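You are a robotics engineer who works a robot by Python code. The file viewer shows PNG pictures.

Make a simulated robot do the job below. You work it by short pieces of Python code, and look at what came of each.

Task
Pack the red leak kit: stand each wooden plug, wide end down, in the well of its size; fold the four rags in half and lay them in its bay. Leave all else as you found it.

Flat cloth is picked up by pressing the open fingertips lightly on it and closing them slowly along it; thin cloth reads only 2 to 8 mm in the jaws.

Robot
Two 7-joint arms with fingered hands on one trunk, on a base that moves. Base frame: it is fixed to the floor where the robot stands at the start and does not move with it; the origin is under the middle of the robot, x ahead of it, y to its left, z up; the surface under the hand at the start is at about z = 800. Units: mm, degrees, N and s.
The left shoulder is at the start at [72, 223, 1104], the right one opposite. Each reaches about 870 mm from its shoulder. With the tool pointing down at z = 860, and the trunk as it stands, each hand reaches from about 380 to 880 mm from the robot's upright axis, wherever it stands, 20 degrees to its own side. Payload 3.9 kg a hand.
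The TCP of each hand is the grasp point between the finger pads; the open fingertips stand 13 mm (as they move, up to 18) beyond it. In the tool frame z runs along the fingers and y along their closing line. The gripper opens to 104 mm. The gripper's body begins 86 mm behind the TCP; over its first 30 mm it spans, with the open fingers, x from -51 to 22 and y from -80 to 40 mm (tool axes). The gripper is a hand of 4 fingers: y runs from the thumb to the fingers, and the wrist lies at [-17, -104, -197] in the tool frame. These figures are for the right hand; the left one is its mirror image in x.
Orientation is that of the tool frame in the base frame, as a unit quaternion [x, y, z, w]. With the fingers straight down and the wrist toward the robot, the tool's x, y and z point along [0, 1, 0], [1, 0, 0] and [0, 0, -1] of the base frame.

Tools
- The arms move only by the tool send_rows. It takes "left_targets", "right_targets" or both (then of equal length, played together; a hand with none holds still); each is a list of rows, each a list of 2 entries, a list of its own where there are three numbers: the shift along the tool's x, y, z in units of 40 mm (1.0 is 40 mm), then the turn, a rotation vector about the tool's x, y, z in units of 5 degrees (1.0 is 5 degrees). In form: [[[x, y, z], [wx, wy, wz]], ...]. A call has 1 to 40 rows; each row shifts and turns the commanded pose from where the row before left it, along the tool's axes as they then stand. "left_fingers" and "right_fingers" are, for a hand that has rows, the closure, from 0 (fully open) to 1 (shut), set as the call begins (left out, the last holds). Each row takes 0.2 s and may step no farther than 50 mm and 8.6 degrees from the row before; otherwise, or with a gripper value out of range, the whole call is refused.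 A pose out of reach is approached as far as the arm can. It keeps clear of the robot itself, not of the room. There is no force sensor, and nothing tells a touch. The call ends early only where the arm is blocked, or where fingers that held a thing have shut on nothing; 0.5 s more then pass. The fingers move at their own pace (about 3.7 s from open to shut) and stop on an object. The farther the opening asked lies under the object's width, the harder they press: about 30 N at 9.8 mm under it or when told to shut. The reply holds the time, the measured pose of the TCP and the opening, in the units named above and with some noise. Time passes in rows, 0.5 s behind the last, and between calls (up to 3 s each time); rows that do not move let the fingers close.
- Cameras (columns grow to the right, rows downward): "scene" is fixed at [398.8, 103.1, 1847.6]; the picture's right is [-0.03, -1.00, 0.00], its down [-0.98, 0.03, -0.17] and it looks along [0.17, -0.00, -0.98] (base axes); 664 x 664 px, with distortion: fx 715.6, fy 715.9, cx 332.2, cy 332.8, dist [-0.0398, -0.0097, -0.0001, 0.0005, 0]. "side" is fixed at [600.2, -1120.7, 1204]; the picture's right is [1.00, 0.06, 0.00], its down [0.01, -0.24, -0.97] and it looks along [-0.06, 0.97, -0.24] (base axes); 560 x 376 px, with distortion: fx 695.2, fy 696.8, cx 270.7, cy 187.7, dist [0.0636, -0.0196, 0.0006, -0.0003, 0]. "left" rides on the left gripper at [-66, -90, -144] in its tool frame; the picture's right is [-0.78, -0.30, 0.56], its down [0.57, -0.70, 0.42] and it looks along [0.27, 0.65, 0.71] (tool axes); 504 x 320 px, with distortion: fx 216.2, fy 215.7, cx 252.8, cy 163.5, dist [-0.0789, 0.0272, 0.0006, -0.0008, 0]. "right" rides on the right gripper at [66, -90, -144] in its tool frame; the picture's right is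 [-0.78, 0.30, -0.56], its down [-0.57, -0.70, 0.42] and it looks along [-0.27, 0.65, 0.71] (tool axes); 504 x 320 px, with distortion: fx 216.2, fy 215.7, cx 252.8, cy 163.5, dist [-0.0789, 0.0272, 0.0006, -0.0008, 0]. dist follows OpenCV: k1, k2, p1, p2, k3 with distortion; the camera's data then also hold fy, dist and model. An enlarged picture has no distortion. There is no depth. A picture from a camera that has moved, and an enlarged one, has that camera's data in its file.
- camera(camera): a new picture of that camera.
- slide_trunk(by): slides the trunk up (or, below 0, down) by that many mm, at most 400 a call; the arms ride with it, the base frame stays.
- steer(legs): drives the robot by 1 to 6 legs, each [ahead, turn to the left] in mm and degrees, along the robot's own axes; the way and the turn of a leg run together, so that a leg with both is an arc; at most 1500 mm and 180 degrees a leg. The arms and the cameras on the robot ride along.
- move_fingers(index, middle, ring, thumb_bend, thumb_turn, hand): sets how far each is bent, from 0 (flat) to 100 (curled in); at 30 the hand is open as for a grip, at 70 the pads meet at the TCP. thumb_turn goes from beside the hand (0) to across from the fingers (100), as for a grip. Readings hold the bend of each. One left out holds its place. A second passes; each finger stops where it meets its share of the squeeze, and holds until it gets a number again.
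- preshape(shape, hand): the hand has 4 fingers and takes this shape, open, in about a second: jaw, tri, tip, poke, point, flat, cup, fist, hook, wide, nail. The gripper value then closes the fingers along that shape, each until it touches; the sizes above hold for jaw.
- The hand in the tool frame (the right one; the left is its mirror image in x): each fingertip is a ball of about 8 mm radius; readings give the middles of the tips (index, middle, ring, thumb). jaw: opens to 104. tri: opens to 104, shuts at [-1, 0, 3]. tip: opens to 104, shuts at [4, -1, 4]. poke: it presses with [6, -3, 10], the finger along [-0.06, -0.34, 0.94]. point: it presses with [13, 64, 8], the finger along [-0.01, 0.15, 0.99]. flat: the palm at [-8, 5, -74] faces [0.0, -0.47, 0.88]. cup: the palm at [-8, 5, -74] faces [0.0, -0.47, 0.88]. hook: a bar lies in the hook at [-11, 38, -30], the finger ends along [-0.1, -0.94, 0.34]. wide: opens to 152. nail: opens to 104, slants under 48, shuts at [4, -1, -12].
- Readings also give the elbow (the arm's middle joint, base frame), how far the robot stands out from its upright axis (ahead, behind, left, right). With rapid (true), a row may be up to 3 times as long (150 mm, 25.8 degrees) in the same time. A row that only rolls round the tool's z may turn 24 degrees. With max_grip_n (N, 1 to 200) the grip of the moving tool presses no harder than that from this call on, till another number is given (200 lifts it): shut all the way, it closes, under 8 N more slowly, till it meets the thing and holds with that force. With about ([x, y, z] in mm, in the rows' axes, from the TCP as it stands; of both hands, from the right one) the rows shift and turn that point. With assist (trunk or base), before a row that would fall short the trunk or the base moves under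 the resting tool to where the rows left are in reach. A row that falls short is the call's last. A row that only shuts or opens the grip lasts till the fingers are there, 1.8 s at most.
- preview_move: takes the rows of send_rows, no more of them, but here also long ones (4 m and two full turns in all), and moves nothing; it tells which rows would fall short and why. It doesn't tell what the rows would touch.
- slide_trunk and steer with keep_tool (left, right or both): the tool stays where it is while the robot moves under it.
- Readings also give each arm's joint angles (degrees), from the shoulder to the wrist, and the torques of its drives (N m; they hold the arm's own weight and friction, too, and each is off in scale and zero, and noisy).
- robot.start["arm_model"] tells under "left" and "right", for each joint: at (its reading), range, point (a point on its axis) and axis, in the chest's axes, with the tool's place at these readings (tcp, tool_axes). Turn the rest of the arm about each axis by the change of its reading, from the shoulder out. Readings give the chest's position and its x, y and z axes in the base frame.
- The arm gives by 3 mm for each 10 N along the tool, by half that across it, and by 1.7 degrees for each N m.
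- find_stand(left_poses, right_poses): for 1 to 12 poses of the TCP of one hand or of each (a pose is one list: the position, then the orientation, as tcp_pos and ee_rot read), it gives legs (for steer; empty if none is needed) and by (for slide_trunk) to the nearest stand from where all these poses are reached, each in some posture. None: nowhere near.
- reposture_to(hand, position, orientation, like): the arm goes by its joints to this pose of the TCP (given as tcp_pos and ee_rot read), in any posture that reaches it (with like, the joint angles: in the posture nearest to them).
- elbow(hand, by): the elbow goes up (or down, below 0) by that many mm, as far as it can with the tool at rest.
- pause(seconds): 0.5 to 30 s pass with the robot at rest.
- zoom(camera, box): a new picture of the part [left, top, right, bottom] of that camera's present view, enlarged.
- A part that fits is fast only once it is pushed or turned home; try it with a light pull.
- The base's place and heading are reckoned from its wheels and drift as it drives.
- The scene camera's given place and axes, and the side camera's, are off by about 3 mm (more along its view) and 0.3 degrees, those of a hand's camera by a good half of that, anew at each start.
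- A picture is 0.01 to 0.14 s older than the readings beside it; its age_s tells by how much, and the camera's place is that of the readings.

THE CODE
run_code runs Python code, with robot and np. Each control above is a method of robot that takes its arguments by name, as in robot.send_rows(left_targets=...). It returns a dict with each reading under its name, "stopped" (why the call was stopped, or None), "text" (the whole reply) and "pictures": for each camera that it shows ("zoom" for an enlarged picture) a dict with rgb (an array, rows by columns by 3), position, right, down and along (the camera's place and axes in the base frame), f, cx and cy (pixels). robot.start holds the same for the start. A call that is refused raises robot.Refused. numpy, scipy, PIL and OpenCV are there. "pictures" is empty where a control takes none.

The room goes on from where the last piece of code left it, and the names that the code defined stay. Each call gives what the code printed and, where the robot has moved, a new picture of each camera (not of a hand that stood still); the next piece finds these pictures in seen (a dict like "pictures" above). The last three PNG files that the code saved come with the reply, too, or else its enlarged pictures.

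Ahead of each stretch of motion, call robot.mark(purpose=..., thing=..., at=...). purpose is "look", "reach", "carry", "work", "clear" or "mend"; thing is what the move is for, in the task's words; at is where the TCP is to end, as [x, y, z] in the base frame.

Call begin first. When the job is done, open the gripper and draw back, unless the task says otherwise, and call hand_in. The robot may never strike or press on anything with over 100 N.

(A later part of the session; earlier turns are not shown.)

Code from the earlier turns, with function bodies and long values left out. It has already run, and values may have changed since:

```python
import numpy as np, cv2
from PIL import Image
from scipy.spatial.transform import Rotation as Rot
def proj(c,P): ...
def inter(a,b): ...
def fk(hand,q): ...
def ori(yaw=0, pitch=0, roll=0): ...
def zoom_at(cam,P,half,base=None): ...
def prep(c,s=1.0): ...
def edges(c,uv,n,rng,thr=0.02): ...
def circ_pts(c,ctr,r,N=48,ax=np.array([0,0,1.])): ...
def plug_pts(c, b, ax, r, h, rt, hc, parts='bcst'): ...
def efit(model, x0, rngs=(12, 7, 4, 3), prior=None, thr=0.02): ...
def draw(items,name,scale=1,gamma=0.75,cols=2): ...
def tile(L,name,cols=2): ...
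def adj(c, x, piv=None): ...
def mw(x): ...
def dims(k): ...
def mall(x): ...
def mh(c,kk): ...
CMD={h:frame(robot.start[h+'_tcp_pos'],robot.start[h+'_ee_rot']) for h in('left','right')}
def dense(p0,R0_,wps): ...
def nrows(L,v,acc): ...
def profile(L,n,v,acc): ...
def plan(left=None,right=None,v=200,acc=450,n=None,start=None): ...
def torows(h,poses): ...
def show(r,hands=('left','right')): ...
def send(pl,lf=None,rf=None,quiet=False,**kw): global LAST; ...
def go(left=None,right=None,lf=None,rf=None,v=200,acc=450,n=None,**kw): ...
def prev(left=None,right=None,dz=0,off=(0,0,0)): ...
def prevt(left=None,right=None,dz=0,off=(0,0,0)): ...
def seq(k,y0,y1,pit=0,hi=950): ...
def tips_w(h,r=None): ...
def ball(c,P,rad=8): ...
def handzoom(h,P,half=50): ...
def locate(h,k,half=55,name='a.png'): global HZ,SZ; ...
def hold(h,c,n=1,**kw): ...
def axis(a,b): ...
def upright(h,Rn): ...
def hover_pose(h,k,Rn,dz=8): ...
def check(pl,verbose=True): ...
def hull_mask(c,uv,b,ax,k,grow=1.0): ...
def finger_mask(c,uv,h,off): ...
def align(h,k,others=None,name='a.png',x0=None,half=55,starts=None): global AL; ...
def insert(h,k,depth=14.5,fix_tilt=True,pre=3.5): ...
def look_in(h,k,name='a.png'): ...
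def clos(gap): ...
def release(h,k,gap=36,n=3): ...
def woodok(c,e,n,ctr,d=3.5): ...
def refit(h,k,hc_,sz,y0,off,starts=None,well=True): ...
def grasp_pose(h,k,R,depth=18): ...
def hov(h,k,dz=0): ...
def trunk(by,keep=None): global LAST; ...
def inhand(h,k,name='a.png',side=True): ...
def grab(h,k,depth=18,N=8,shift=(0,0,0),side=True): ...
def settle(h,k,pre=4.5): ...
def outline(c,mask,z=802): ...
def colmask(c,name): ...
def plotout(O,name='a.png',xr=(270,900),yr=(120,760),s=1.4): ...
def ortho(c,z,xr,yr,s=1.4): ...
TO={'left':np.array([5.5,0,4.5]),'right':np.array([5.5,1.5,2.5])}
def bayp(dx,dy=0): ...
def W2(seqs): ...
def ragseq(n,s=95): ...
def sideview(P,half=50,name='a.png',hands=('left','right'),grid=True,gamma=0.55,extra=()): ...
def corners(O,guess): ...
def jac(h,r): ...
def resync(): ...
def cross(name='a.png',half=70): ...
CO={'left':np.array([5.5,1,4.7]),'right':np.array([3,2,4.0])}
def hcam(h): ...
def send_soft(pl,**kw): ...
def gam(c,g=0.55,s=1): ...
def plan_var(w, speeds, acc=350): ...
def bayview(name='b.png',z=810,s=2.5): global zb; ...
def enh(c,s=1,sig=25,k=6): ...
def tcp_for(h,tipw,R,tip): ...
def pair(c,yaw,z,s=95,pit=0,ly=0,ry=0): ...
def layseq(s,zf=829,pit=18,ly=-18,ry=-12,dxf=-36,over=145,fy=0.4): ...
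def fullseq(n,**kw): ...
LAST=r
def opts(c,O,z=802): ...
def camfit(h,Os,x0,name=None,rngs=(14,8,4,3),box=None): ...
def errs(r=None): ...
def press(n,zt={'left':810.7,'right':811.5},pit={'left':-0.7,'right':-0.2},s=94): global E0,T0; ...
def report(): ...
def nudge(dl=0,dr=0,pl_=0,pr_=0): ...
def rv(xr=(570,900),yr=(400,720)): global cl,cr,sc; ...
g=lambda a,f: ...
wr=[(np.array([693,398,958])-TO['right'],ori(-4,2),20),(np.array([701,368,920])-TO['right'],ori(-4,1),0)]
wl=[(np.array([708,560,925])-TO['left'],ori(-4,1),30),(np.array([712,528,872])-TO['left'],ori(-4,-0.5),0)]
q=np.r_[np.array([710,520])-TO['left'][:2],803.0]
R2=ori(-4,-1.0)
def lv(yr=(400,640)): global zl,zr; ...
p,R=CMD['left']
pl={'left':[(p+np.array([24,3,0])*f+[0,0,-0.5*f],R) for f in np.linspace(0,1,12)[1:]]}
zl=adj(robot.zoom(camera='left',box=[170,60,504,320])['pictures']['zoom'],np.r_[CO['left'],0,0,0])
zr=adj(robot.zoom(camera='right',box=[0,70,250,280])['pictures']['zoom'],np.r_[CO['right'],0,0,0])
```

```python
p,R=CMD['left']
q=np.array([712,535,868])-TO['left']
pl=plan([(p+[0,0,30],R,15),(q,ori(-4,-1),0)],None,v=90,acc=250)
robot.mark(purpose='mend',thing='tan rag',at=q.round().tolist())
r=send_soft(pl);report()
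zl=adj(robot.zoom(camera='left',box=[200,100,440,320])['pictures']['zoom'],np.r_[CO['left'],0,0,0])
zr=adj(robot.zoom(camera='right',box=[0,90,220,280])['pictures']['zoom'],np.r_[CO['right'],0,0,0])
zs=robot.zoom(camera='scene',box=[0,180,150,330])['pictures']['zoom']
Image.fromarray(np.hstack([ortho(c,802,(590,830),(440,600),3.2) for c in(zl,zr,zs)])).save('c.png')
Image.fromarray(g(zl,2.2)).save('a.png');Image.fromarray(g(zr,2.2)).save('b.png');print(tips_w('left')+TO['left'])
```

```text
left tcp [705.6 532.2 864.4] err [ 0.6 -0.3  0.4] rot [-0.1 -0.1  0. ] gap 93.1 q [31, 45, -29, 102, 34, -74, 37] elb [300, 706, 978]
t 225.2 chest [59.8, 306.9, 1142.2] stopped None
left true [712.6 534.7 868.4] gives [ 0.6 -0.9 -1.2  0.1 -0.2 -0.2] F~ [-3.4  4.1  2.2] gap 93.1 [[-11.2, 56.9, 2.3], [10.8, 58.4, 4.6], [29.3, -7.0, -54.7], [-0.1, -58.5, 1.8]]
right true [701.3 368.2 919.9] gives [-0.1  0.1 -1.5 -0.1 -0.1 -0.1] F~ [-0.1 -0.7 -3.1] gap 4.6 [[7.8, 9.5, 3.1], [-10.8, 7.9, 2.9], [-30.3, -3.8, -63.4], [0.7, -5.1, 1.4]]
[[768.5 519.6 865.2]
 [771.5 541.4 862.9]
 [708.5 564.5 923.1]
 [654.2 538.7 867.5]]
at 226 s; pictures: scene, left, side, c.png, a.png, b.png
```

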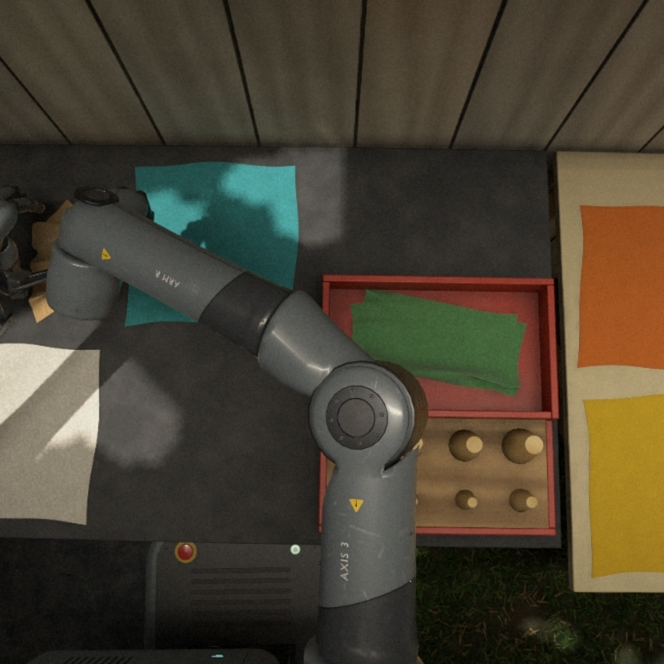

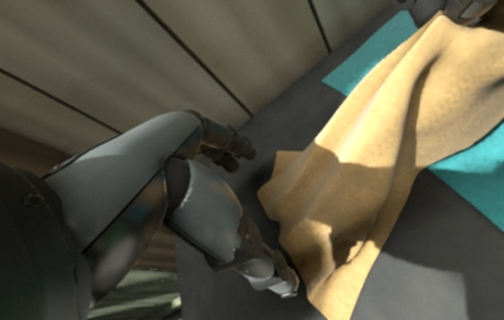

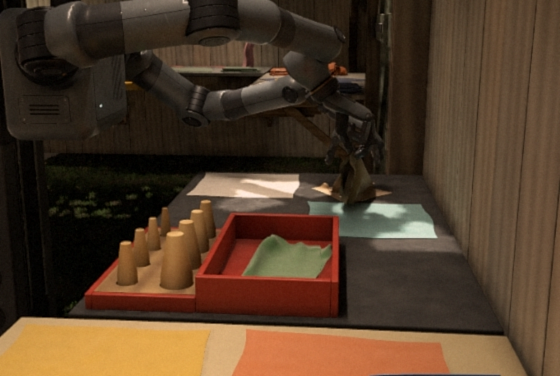

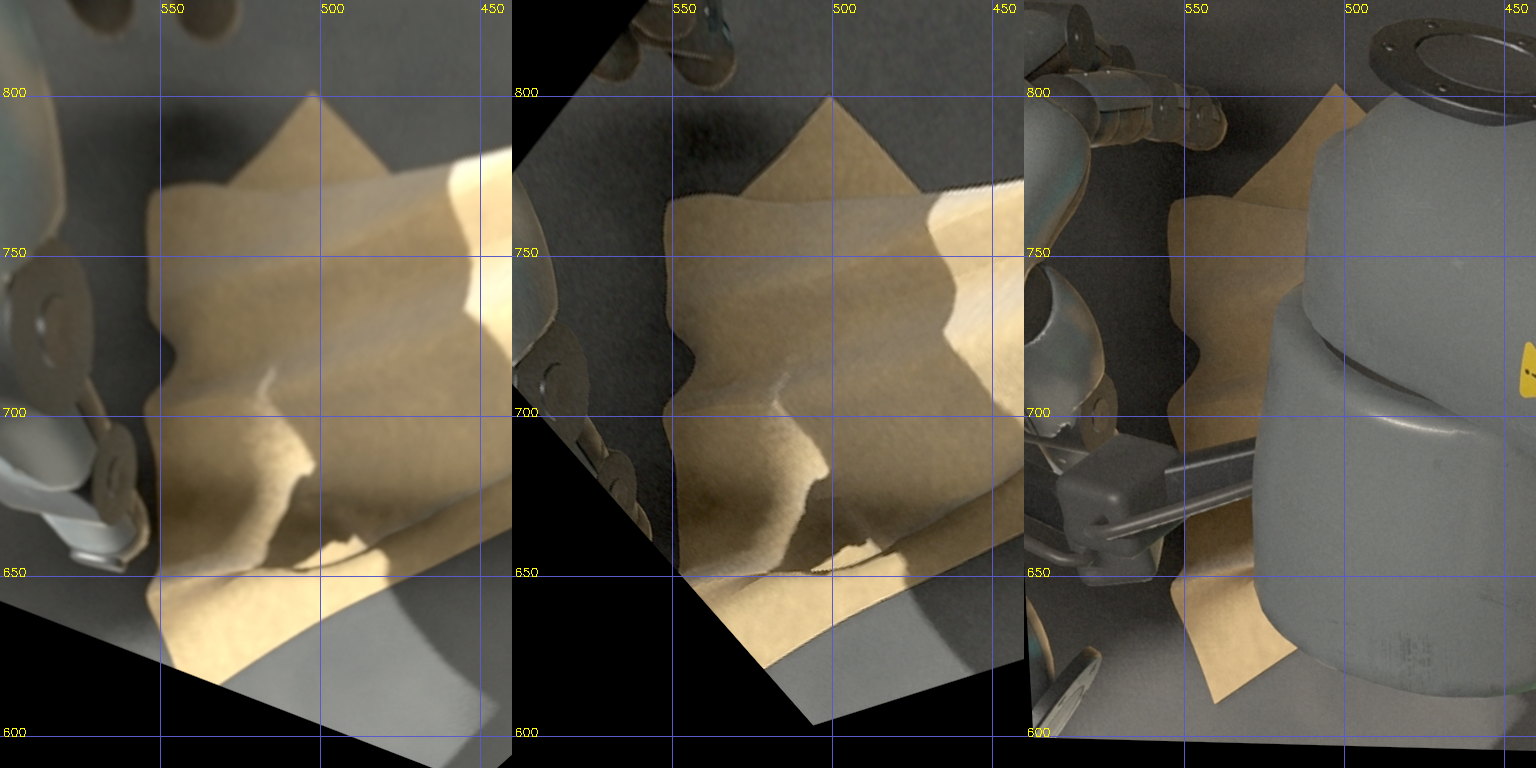

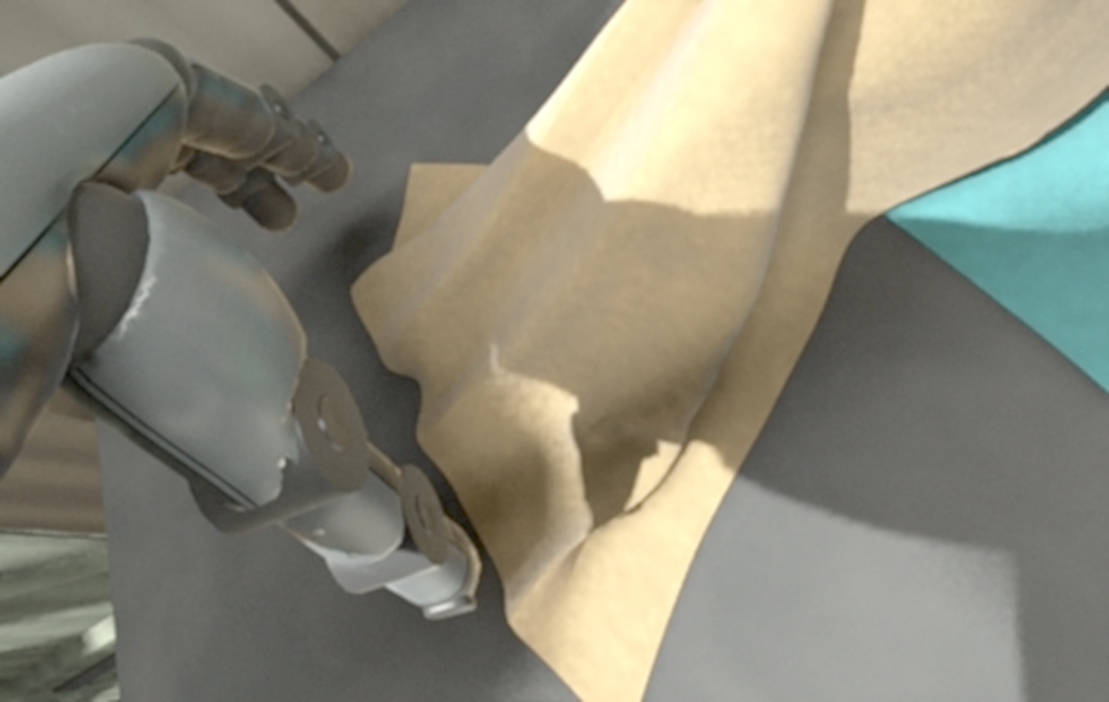

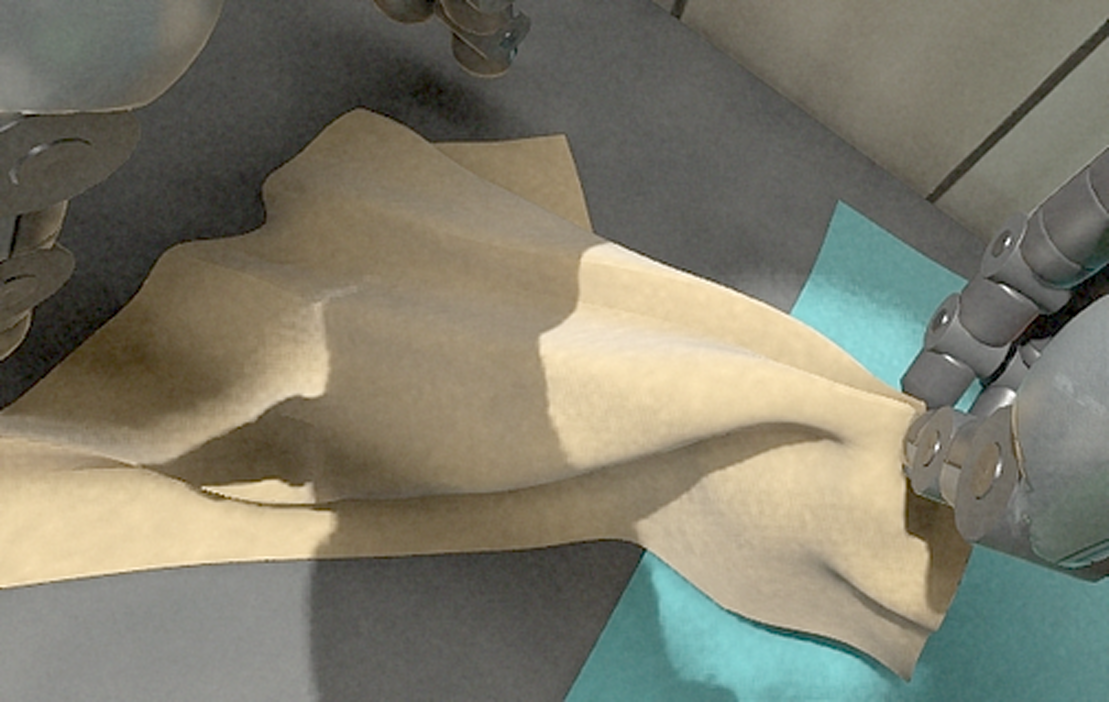

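```python
q=np.r_[np.array([719,522])-TO['left'][:2],803.2];R2=ori(-4,-1.0)
p,R=CMD['left']
pts=[p+(np.r_[q[:2],p[2]]-p)*f+[0,0,dz] for f,dz in((0.15,-1),(0.35,-3),(0.55,-6),(0.75,-10),(0.9,-15),(1,-21),(1,-28))]
pts+=[np.r_[q[:2],z] for z in np.linspace(pts[-1][2],q[2],6)[1:]]
robot.mark(purpose='mend',thing='tan rag',at=q.round().tolist())
r=send_soft({'left':[(x,R2) for x in pts]},lf=clos(51));report();lv();print(tips_w('left')+TO['left'])
```

```text
left tcp [712.9 518.6 807.2] err [ 0.9 -0.9  4. ] rot [-0.1 -0.5  0. ] gap 51.6 q [29, 41, -34, 96, 29, -67, 38] elb [297, 689, 960]
t 229.1 chest [58.9, 307.0, 1142.4] stopped None
left true [719.9 521.1 811.2] gives [ 0.9 -1.5  2.4  0.2 -0.6 -0.2] F~ [-2.3  4.8  6.8] gap 51.6 [[-10.1, 33.9, 3.5], [10.8, 33.0, 2.4], [29.3, -7.0, -54.7], [0.3, -35.5, 3.2]]
right true [700.6 368.4 920.3] gives [-0.8  0.3 -1.1 -0.2 -0.2 -0.1] F~ [-0.7 -0.9 -2.8] gap 4.4 [[7.8, 9.5, 3.1], [-10.8, 7.9, 2.9], [-30.3, -3.8, -63.4], [0.7, -5.1, 1.4]]
[[753.  508.7 807.4]
 [753.5 529.6 808.5]
 [715.4 550.8 865.9]
 [684.5 523.9 808.3]]
at 229 s; pictures: scene, left, side, a.png, b.png
```

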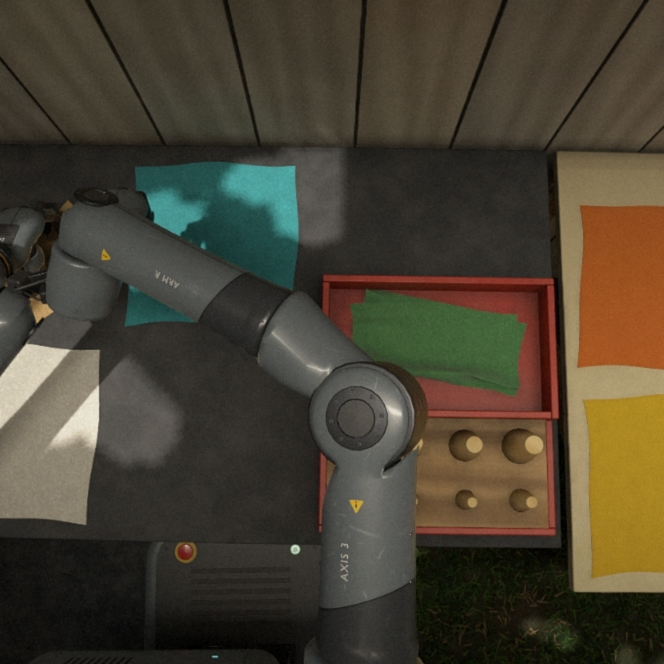

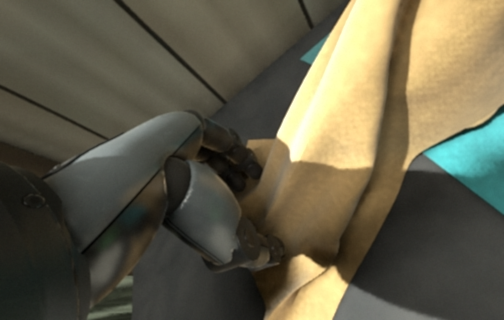

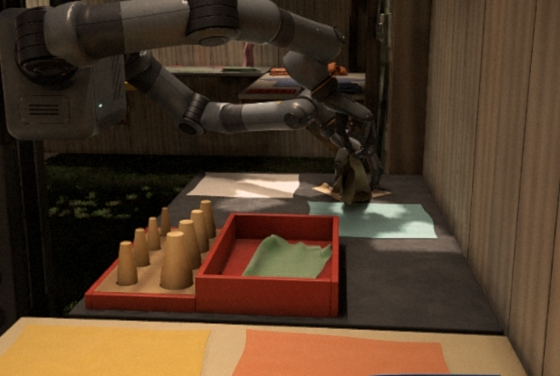

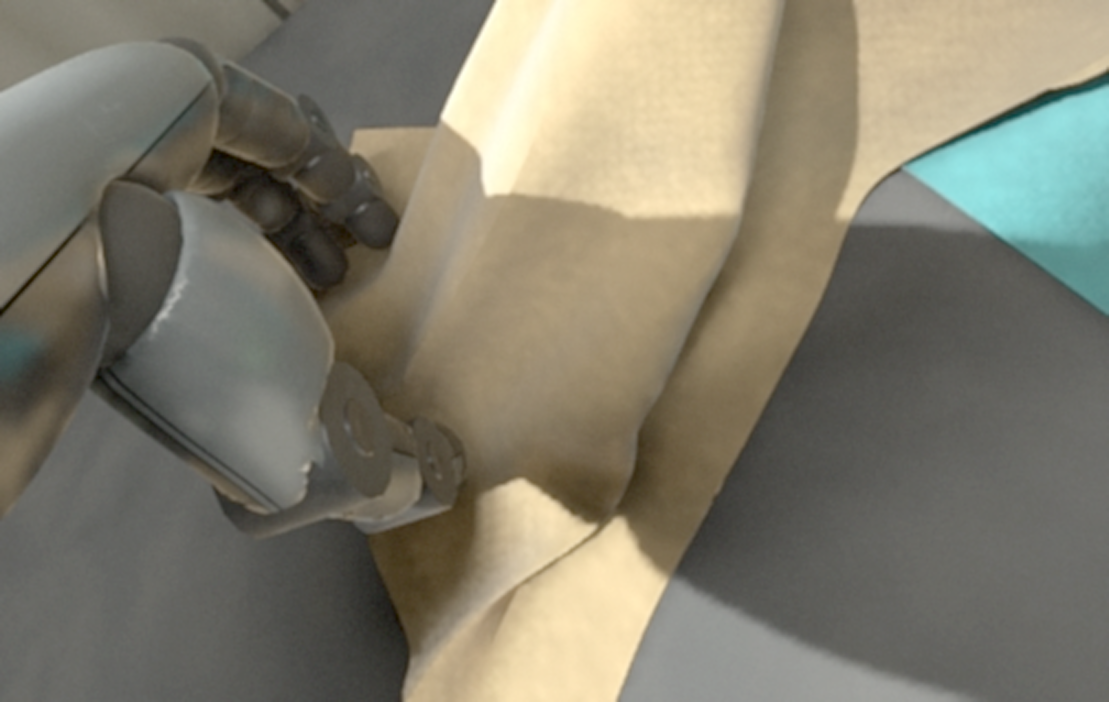

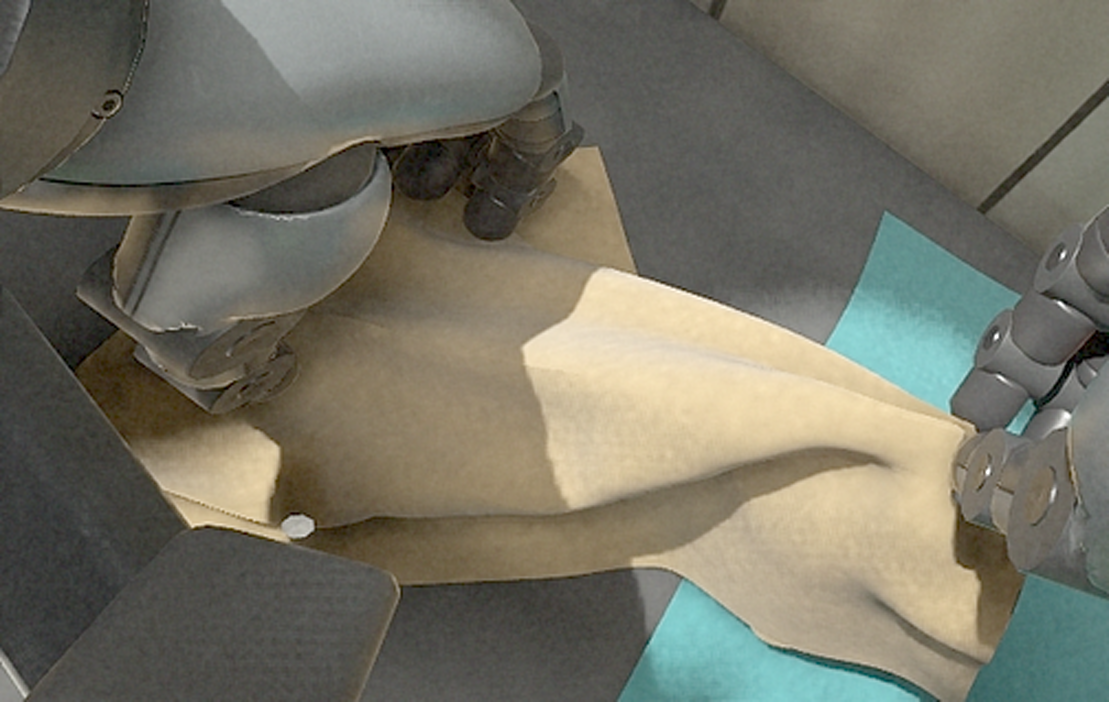

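```python
robot.mark(purpose='work',thing='tan rag',at=CMD['left'][0].round().tolist())
r=send_soft({'left':[CMD['left']]*5},lf=clos(19));report();lv()
```

```text
left tcp [713.2 518.1 806.8] err [ 1.2 -1.4  3.6] rot [-0.2 -0.5  0. ] gap 11.4 q [29, 41, -34, 96, 29, -67, 37] elb [297, 689, 960]
t 231.3 chest [59.1, 306.9, 1142.3] stopped None
left true [720.2 520.6 810.8] gives [ 1.2 -2.   2.   0.  -0.6 -0.2] F~ [-1.   3.3  6.9] gap 11.4 [[-7.8, 12.1, 4.9], [11.5, 12.2, 2.9], [30.5, -5.9, -59.9], [-1.3, -13.3, 2.2]]
right true [700.7 368.3 920.2] gives [-0.7  0.2 -1.2 -0.3 -0.1 -0.1] F~ [ 0.1  0.2 -3.9] gap 4.4 [[7.8, 9.5, 3.1], [-10.8, 7.9, 2.9], [-30.3, -3.8, -63.4], [0.7, -5.1, 1.4]]
at 231 s; pictures: scene, left, side, a.png, b.png
```

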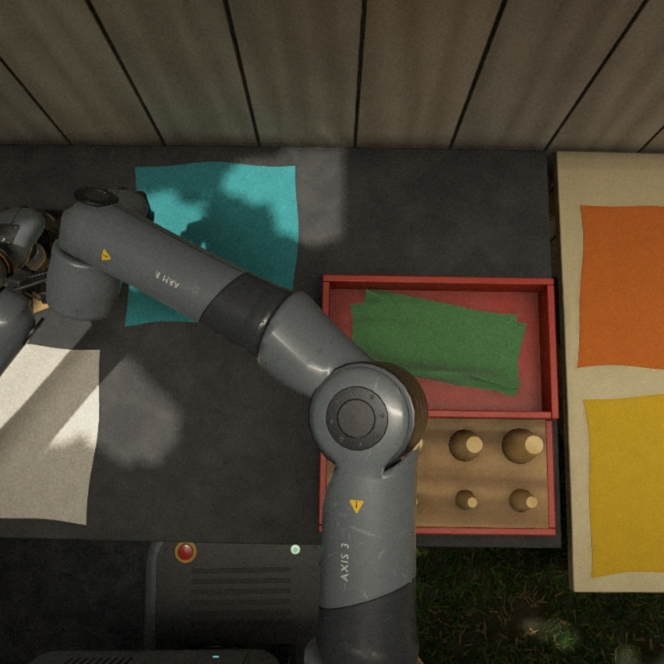

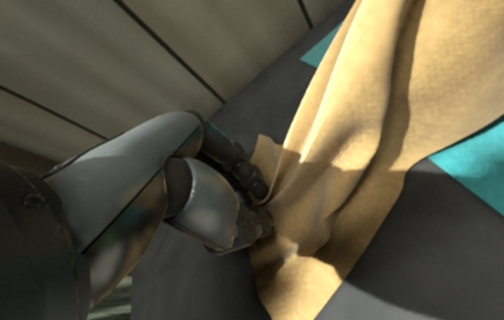

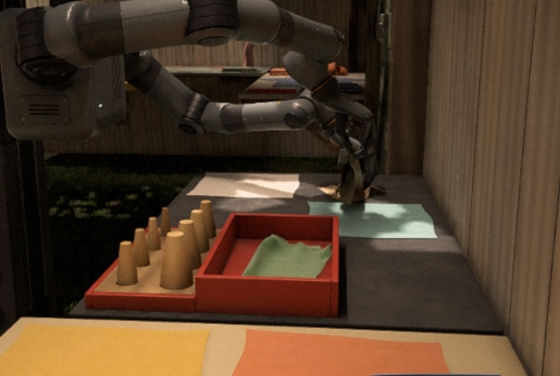

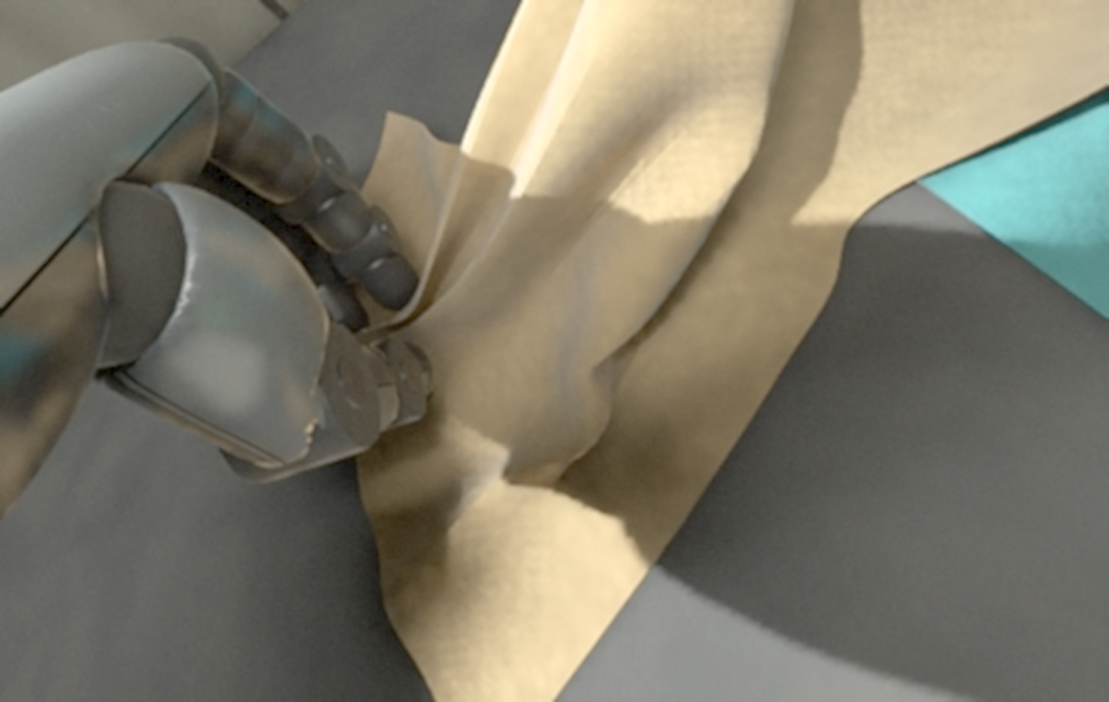

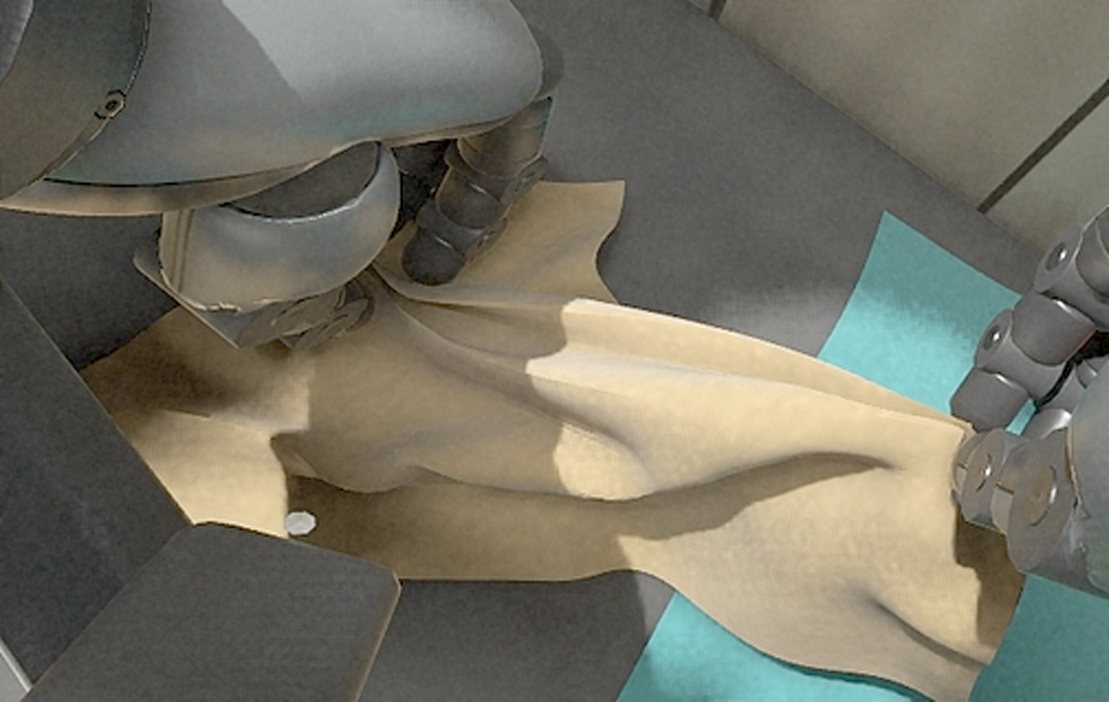

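```python
r=send_soft({'left':[CMD['left']]*4},lf=1.0);report();print(LAST['left_bend'])
zl=zoom_at('left',np.array(LAST['left_tcp_pos'])+[0,-10,-8],60);zr=zoom_at('right',np.array(LAST['left_tcp_pos'])+[0,-10,-8],60)
Image.fromarray(g(zl,2.2)).save('a.png');Image.fromarray(g(zr,2.2)).save('b.png')
```

```text
left tcp [713.3 518.  806.6] err [ 1.3 -1.5  3.4] rot [-0.2 -0.5  0. ] gap 7.1 q [29, 41, -34, 96, 29, -67, 37] elb [297, 689, 960]
t 232.6 chest [59.3, 306.9, 1142.3] stopped None
left true [720.3 520.5 810.6] gives [ 1.3 -2.1  1.8  0.  -0.6 -0.2] F~ [-3.5  3.5  7.8] gap 7.1 [[-8.0, 11.1, 3.7], [10.9, 6.4, 2.2], [30.2, -5.8, -63.8], [-0.2, -6.5, 1.1]]
right true [700.8 368.2 920.1] gives [-0.6  0.1 -1.3 -0.3 -0.1 -0.1] F~ [-0.  -0.1 -3.9] gap 4.4 [[7.8, 9.5, 3.1], [-10.8, 7.9, 2.9], [-30.3, -3.8, -63.4], [0.7, -5.1, 1.4]]
[69.0, 71.0, 100.0, 68.0, 100.0]
at 233 s; pictures: scene, left, side, a.png, b.png
```

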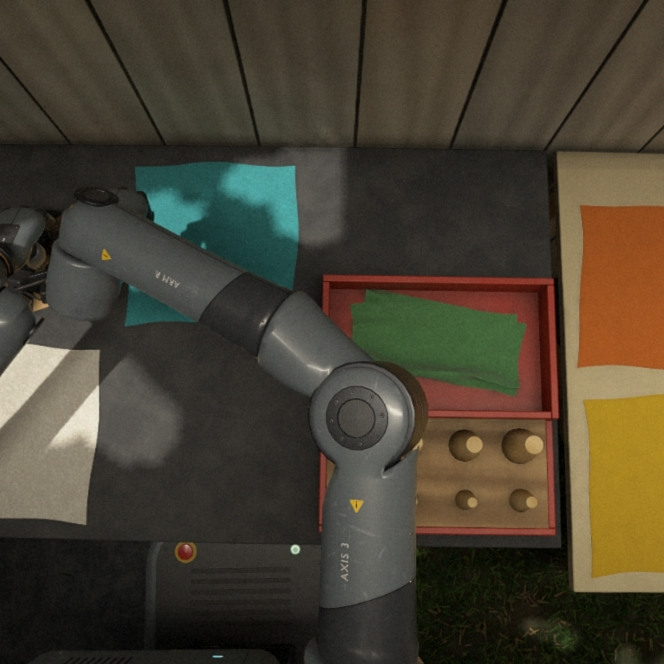

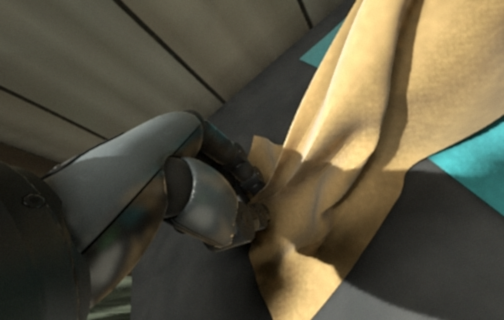

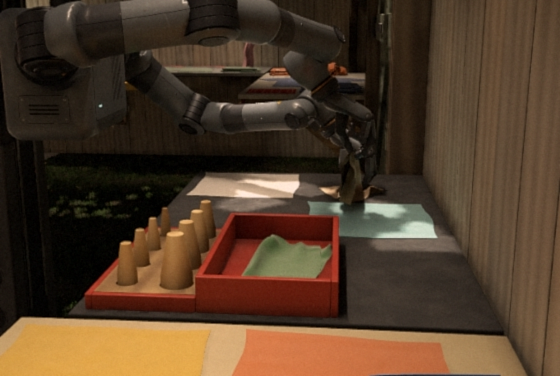

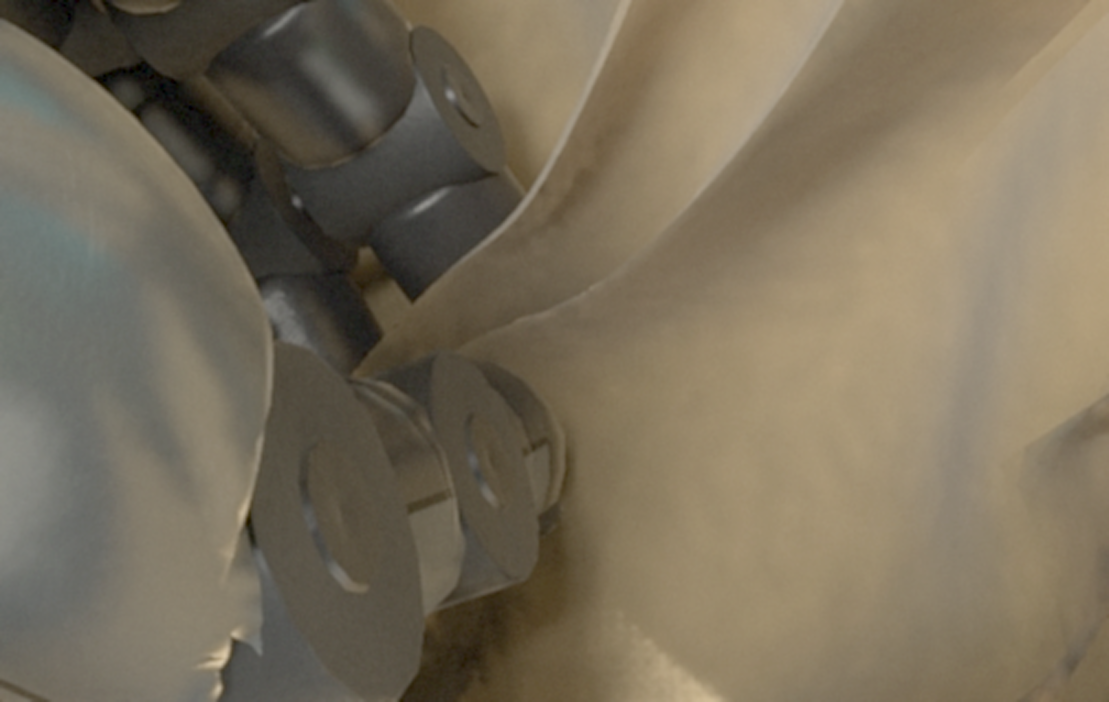

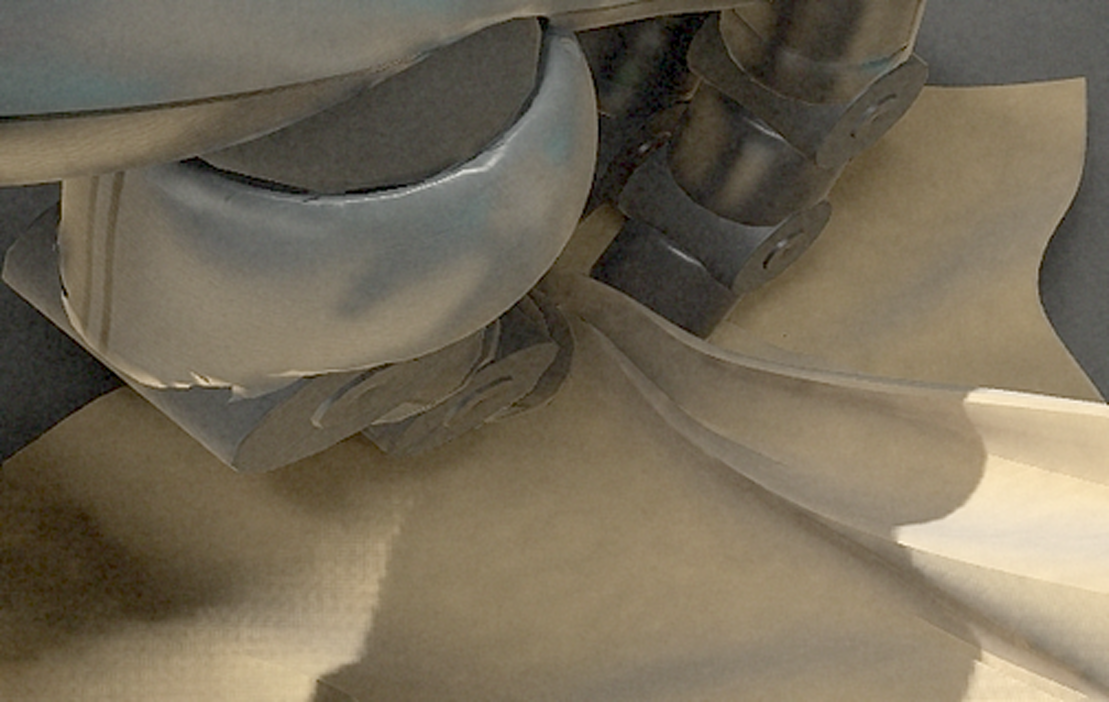

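```python
L=[(718,539,850),(712,553,915),(704,548,980)];Rr=[(701,368,925),(700,367,945),(696,361,980)]
w={'left':[(np.array(x,float)-TO['left'],ori(yw,pt_),b) for x,yw,pt_,b in zip(L,(-4,-5,-7),(0,2,4),(15,25,0))],
   'right':[(np.array(x,float)-TO['right'],ori(yw,pt_),b) for x,yw,pt_,b in zip(Rr,(-4,-4,-5),(1,2,4),(2,8,0))]}
# same leg timing for both hands
def sync(w,ns):
    out={}
    for h in w:
        P=[CMD[h][0]]+[x[0] for x in w[h]];Rs=Rot.from_matrix([CMD[h][1]]+[x[1] for x in w[h]]);T=np.r_[0,np.cumsum(ns)]
        from scipy.interpolate import CubicSpline
        from scipy.spatial.transform import Slerp
        cs=CubicSpline(T,np.array(P),bc_type='clamped');sl=Slerp(T,Rs)
        out[h]=[(cs(t),sl(t).as_matrix()) for t in range(1,T[-1]+1)]
    return out
pl=sync(w,[4,3,4]);print(check(pl),[round(np.linalg.norm(a[0]+TO['left']-b[0]-TO['right'])) for a,b in zip(pl['left'],pl['right'])])
robot.mark(purpose='carry',thing='tan rag',at=w['right'][-1][0].round().tolist())
r=send_soft(pl);report()
c=sideview([700,400,920],75,'c.png',hands=())
```

```text
True [191, 190, 188, 187, 187, 188, 189, 189, 188, 188, 187]
left tcp [697.  545.6 976.4] err [0.  0.1 0.4] rot [ 0.1 -0.1  0.1] gap 6.2 q [34, 51, -21, 111, 42, -81, 34] elb [305, 729, 1012]
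right tcp [691.9 356.8 976.8] err [0.4 0.3 0.3] rot [ 0.1  0.2 -0. ] gap 4.4 q [102, 35, -88, 78, -111, 68, -104] elb [426, 50, 1241]
t 235.3 chest [59.8, 307.0, 1142.4] stopped None
left true [704.  548.1 980.4] gives [ 0.  -0.5 -1.2  0.3 -0.2 -0.2] F~ [-5.7  0.6  2.7] gap 6.2 [[-7.9, 10.9, 3.9], [10.9, 6.4, 2.2], [30.2, -5.8, -63.8], [-0.2, -6.5, 1.1]]
right true [696.4 361.3 980.3] gives [-0.   0.2 -1.1  0.   0.3 -0.1] F~ [-1.8 -1.6 -2.3] gap 4.4 [[7.8, 9.5, 3.1], [-10.8, 7.9, 2.9], [-30.3, -3.8, -63.4], [0.7, -5.1, 1.4]]
at 236 s; pictures: scene, right, left, side, c.png
```

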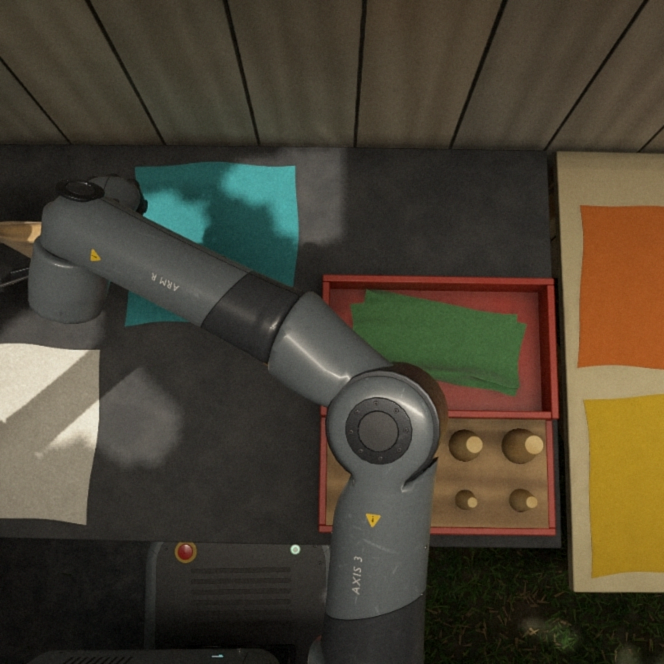

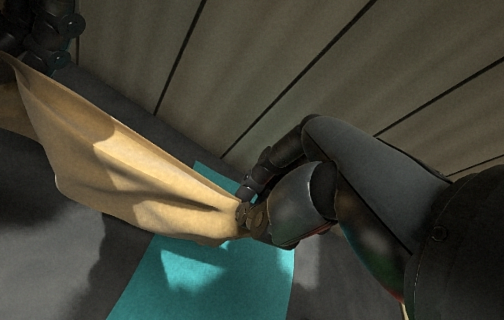

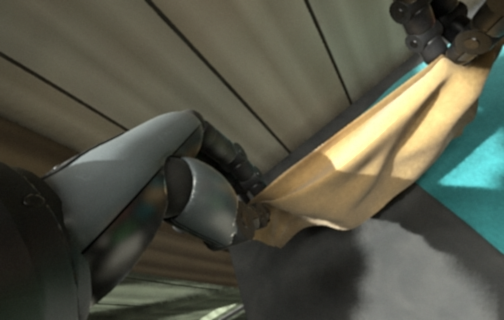

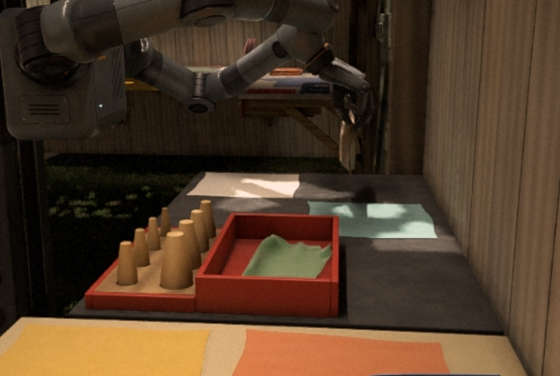

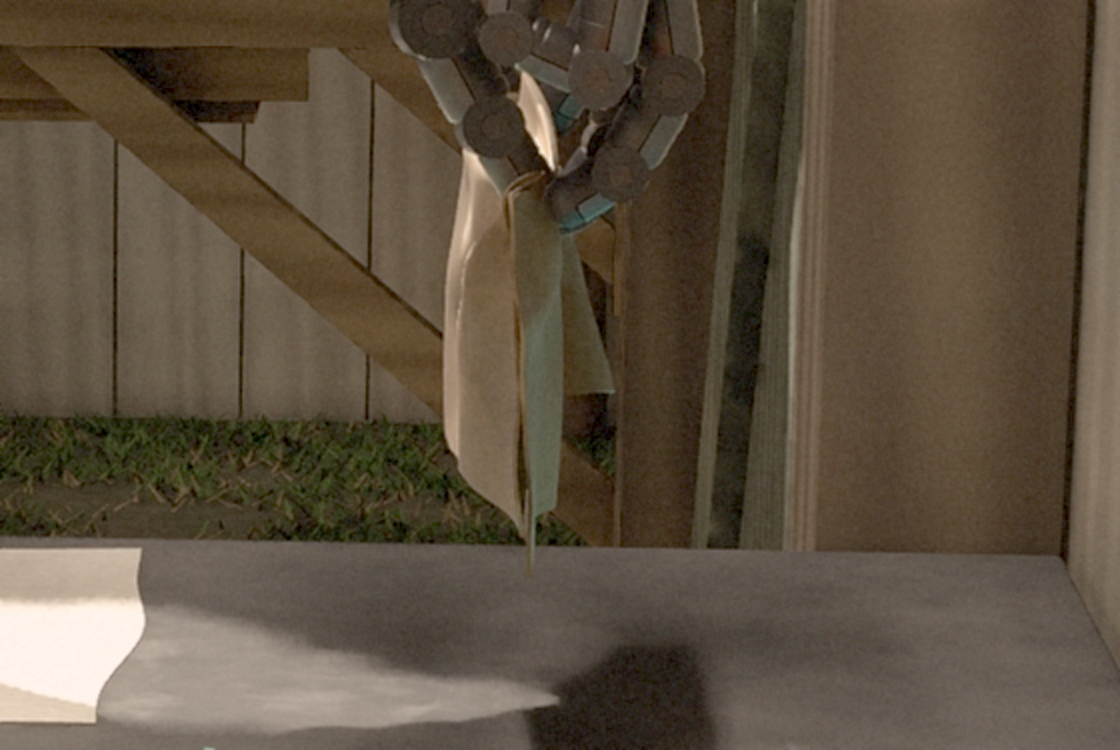

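```python
def vplane(c,P0,P1,zr=(830,1000),ext=70,s=3,off=0):
    e=(P1-P0)[:2];Ln=np.linalg.norm(e);e=e/Ln;n=np.array([e[1],-e[0]])
    U,Z=np.meshgrid(Ln+ext-np.arange(int((Ln+2*ext)*s))/s,zr[1]-np.arange(int((zr[1]-zr[0])*s))/s)
    XY=P0[:2]+U.ravel()[:,None]*e+off*n
    uv=proj(c,np.c_[XY,Z.ravel()]).astype(np.float32)
    im=cv2.remap(c['rgb'],uv[:,0].reshape(U.shape),uv[:,1].reshape(U.shape),cv2.INTER_LINEAR)
    im=np.clip((im/255)**0.6*255,0,255).astype(np.uint8).copy()
    for z in range(int(np.ceil(zr[0]/25)*25),zr[1],25): cv2.line(im,(0,int((zr[1]-z)*s)),(im.shape[1],int((zr[1]-z)*s)),(90,90,200),1);cv2.putText(im,str(z),(2,int((zr[1]-z)*s)),0,0.4,(255,255,0))
    return im
def hangview():
    PL=np.array(LAST['left_tcp_pos'])+TO['left'];PR=np.array(LAST['right_tcp_pos'])+TO['right']
    zl=adj(robot.zoom(camera='left',box=[230,20,504,280])['pictures']['zoom'],np.r_[CO['left'],0,0,0])
    zr=adj(robot.zoom(camera='right',box=[0,30,280,280])['pictures']['zoom'],np.r_[CO['right'],0,0,0])
    Image.fromarray(np.vstack([vplane(c,PR,PL,(int(PL[2])-150,int(PL[2])+20)) for c in(zl,zr)])).save('c.png')
    Image.fromarray(g(zl,2.2)).save('a.png');Image.fromarray(g(zr,2.2)).save('b.png')
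hangview()
```

```text
at 236 s; pictures: c.png, a.png, b.png
```

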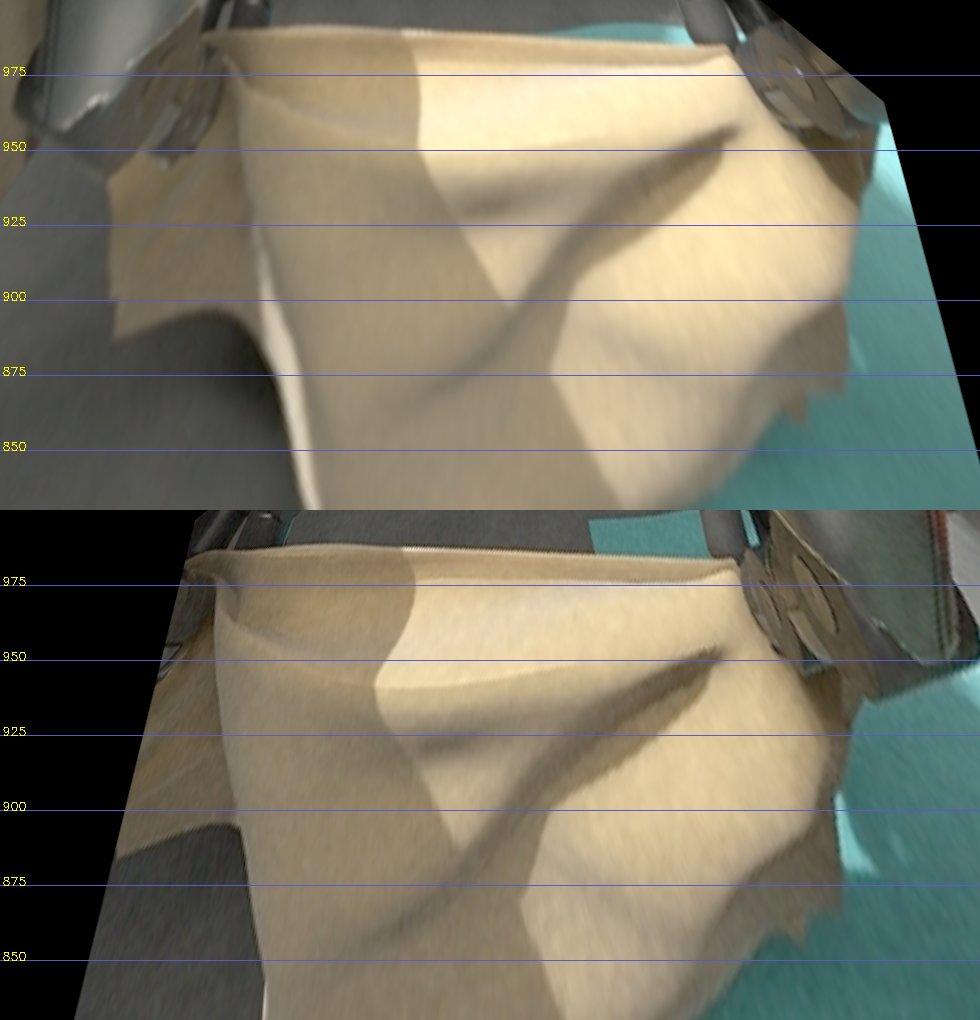

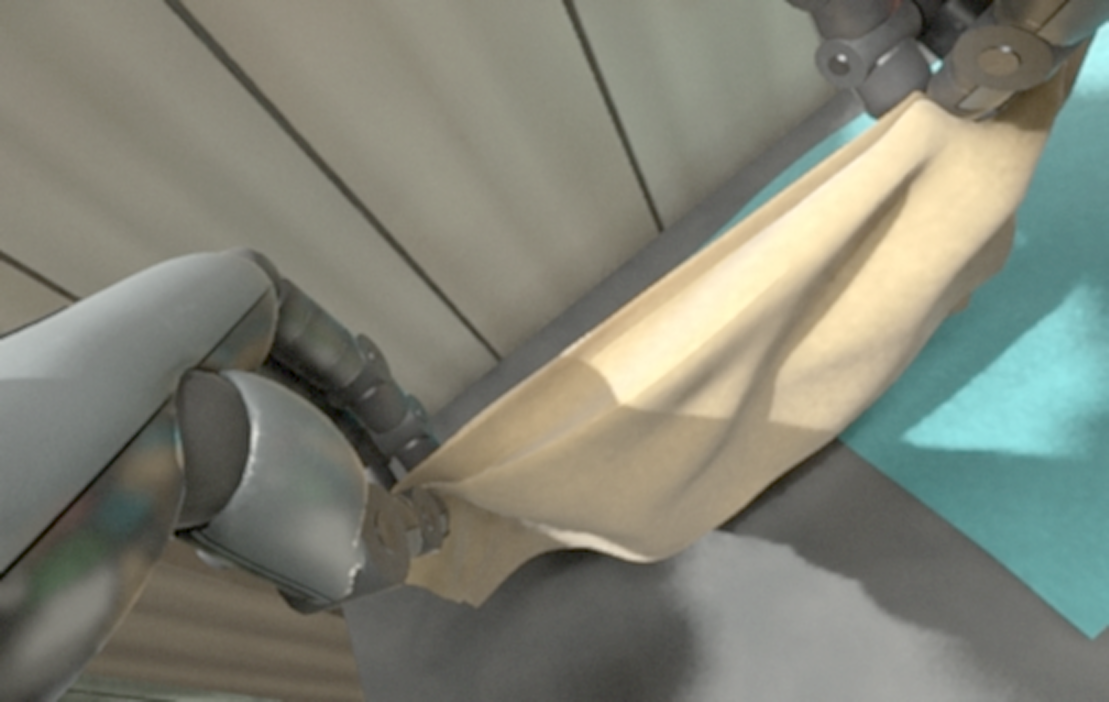

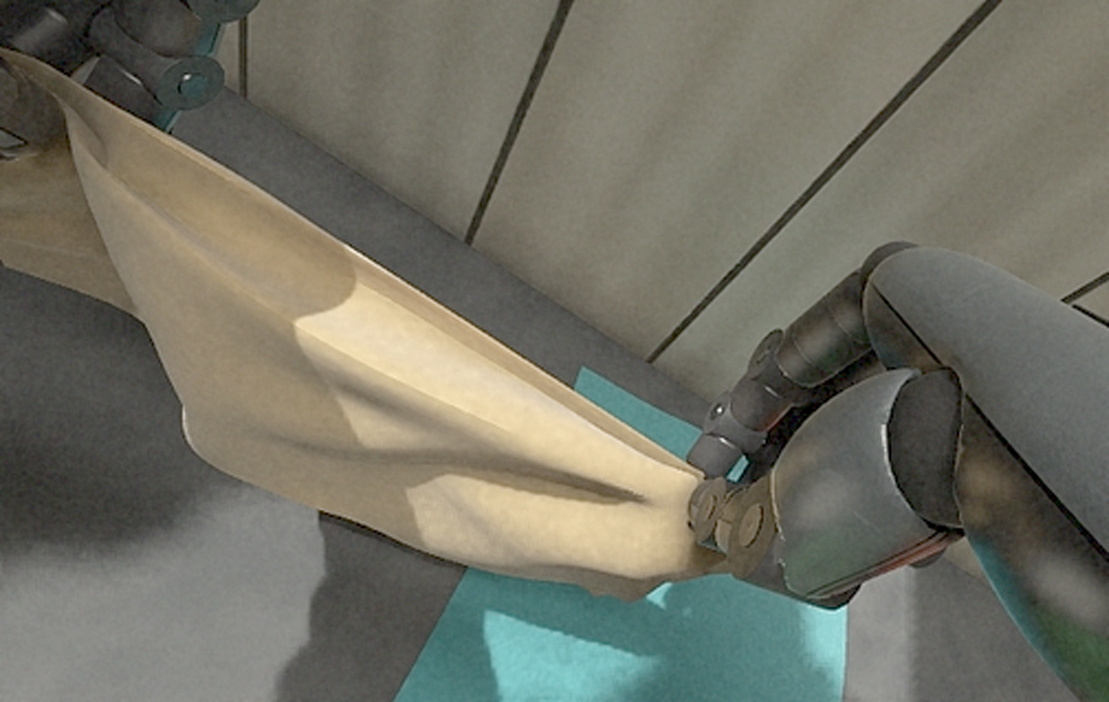

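```python
w=W2(layseq(93.5,zf=836));pl=plan_var(w,[170,150,110,100,100,90,70]);print(len(pl['left']),check(pl))
robot.mark(purpose='carry',thing='tan rag',at=w['right'][-1][0].round().tolist())
r=send_soft(pl);report()
bayview('b.png');c=sideview([560,-50,835],100,'c.png',hands=())
```

```text
31 True
left tcp [513.4  40.9 832.4] err [0.6 0.1 0.4] rot [-0.1  0.1 -0. ] gap 2.4 q [77, -1, -88, 84, 34, -83, 100] elb [408, 425, 1066]
right tcp [ 507.7 -147.6  832.9] err [0.4 0.5 0.4] rot [-0.1 -0.   0. ] gap 3.5 q [74, 115, -108, 110, -103, 17, -151] elb [130, -191, 1238]
t 242.8 chest [59.8, 306.7, 1143.4] stopped None
left true [520.4  43.4 836.4] gives [ 0.6 -0.4 -1.2  0.2  0.  -0.3] F~ [-5.8 19.9 11.8] gap 2.4 [[-7.9, 10.9, 3.9], [10.6, 7.2, 2.7], [30.2, -5.8, -63.8], [-0.1, -5.6, 2.4]]
right true [ 512.2 -143.1  836.4] gives [-0.   0.4 -1.  -0.2  0.1 -0.1] F~ [2.8 2.3 8.2] gap 3.5 [[8.0, 9.9, 3.6], [-10.8, 7.9, 2.9], [-30.3, -3.8, -63.4], [0.7, -5.1, 1.4]]
at 243 s; pictures: scene, right, left, side, b.png, c.png
```

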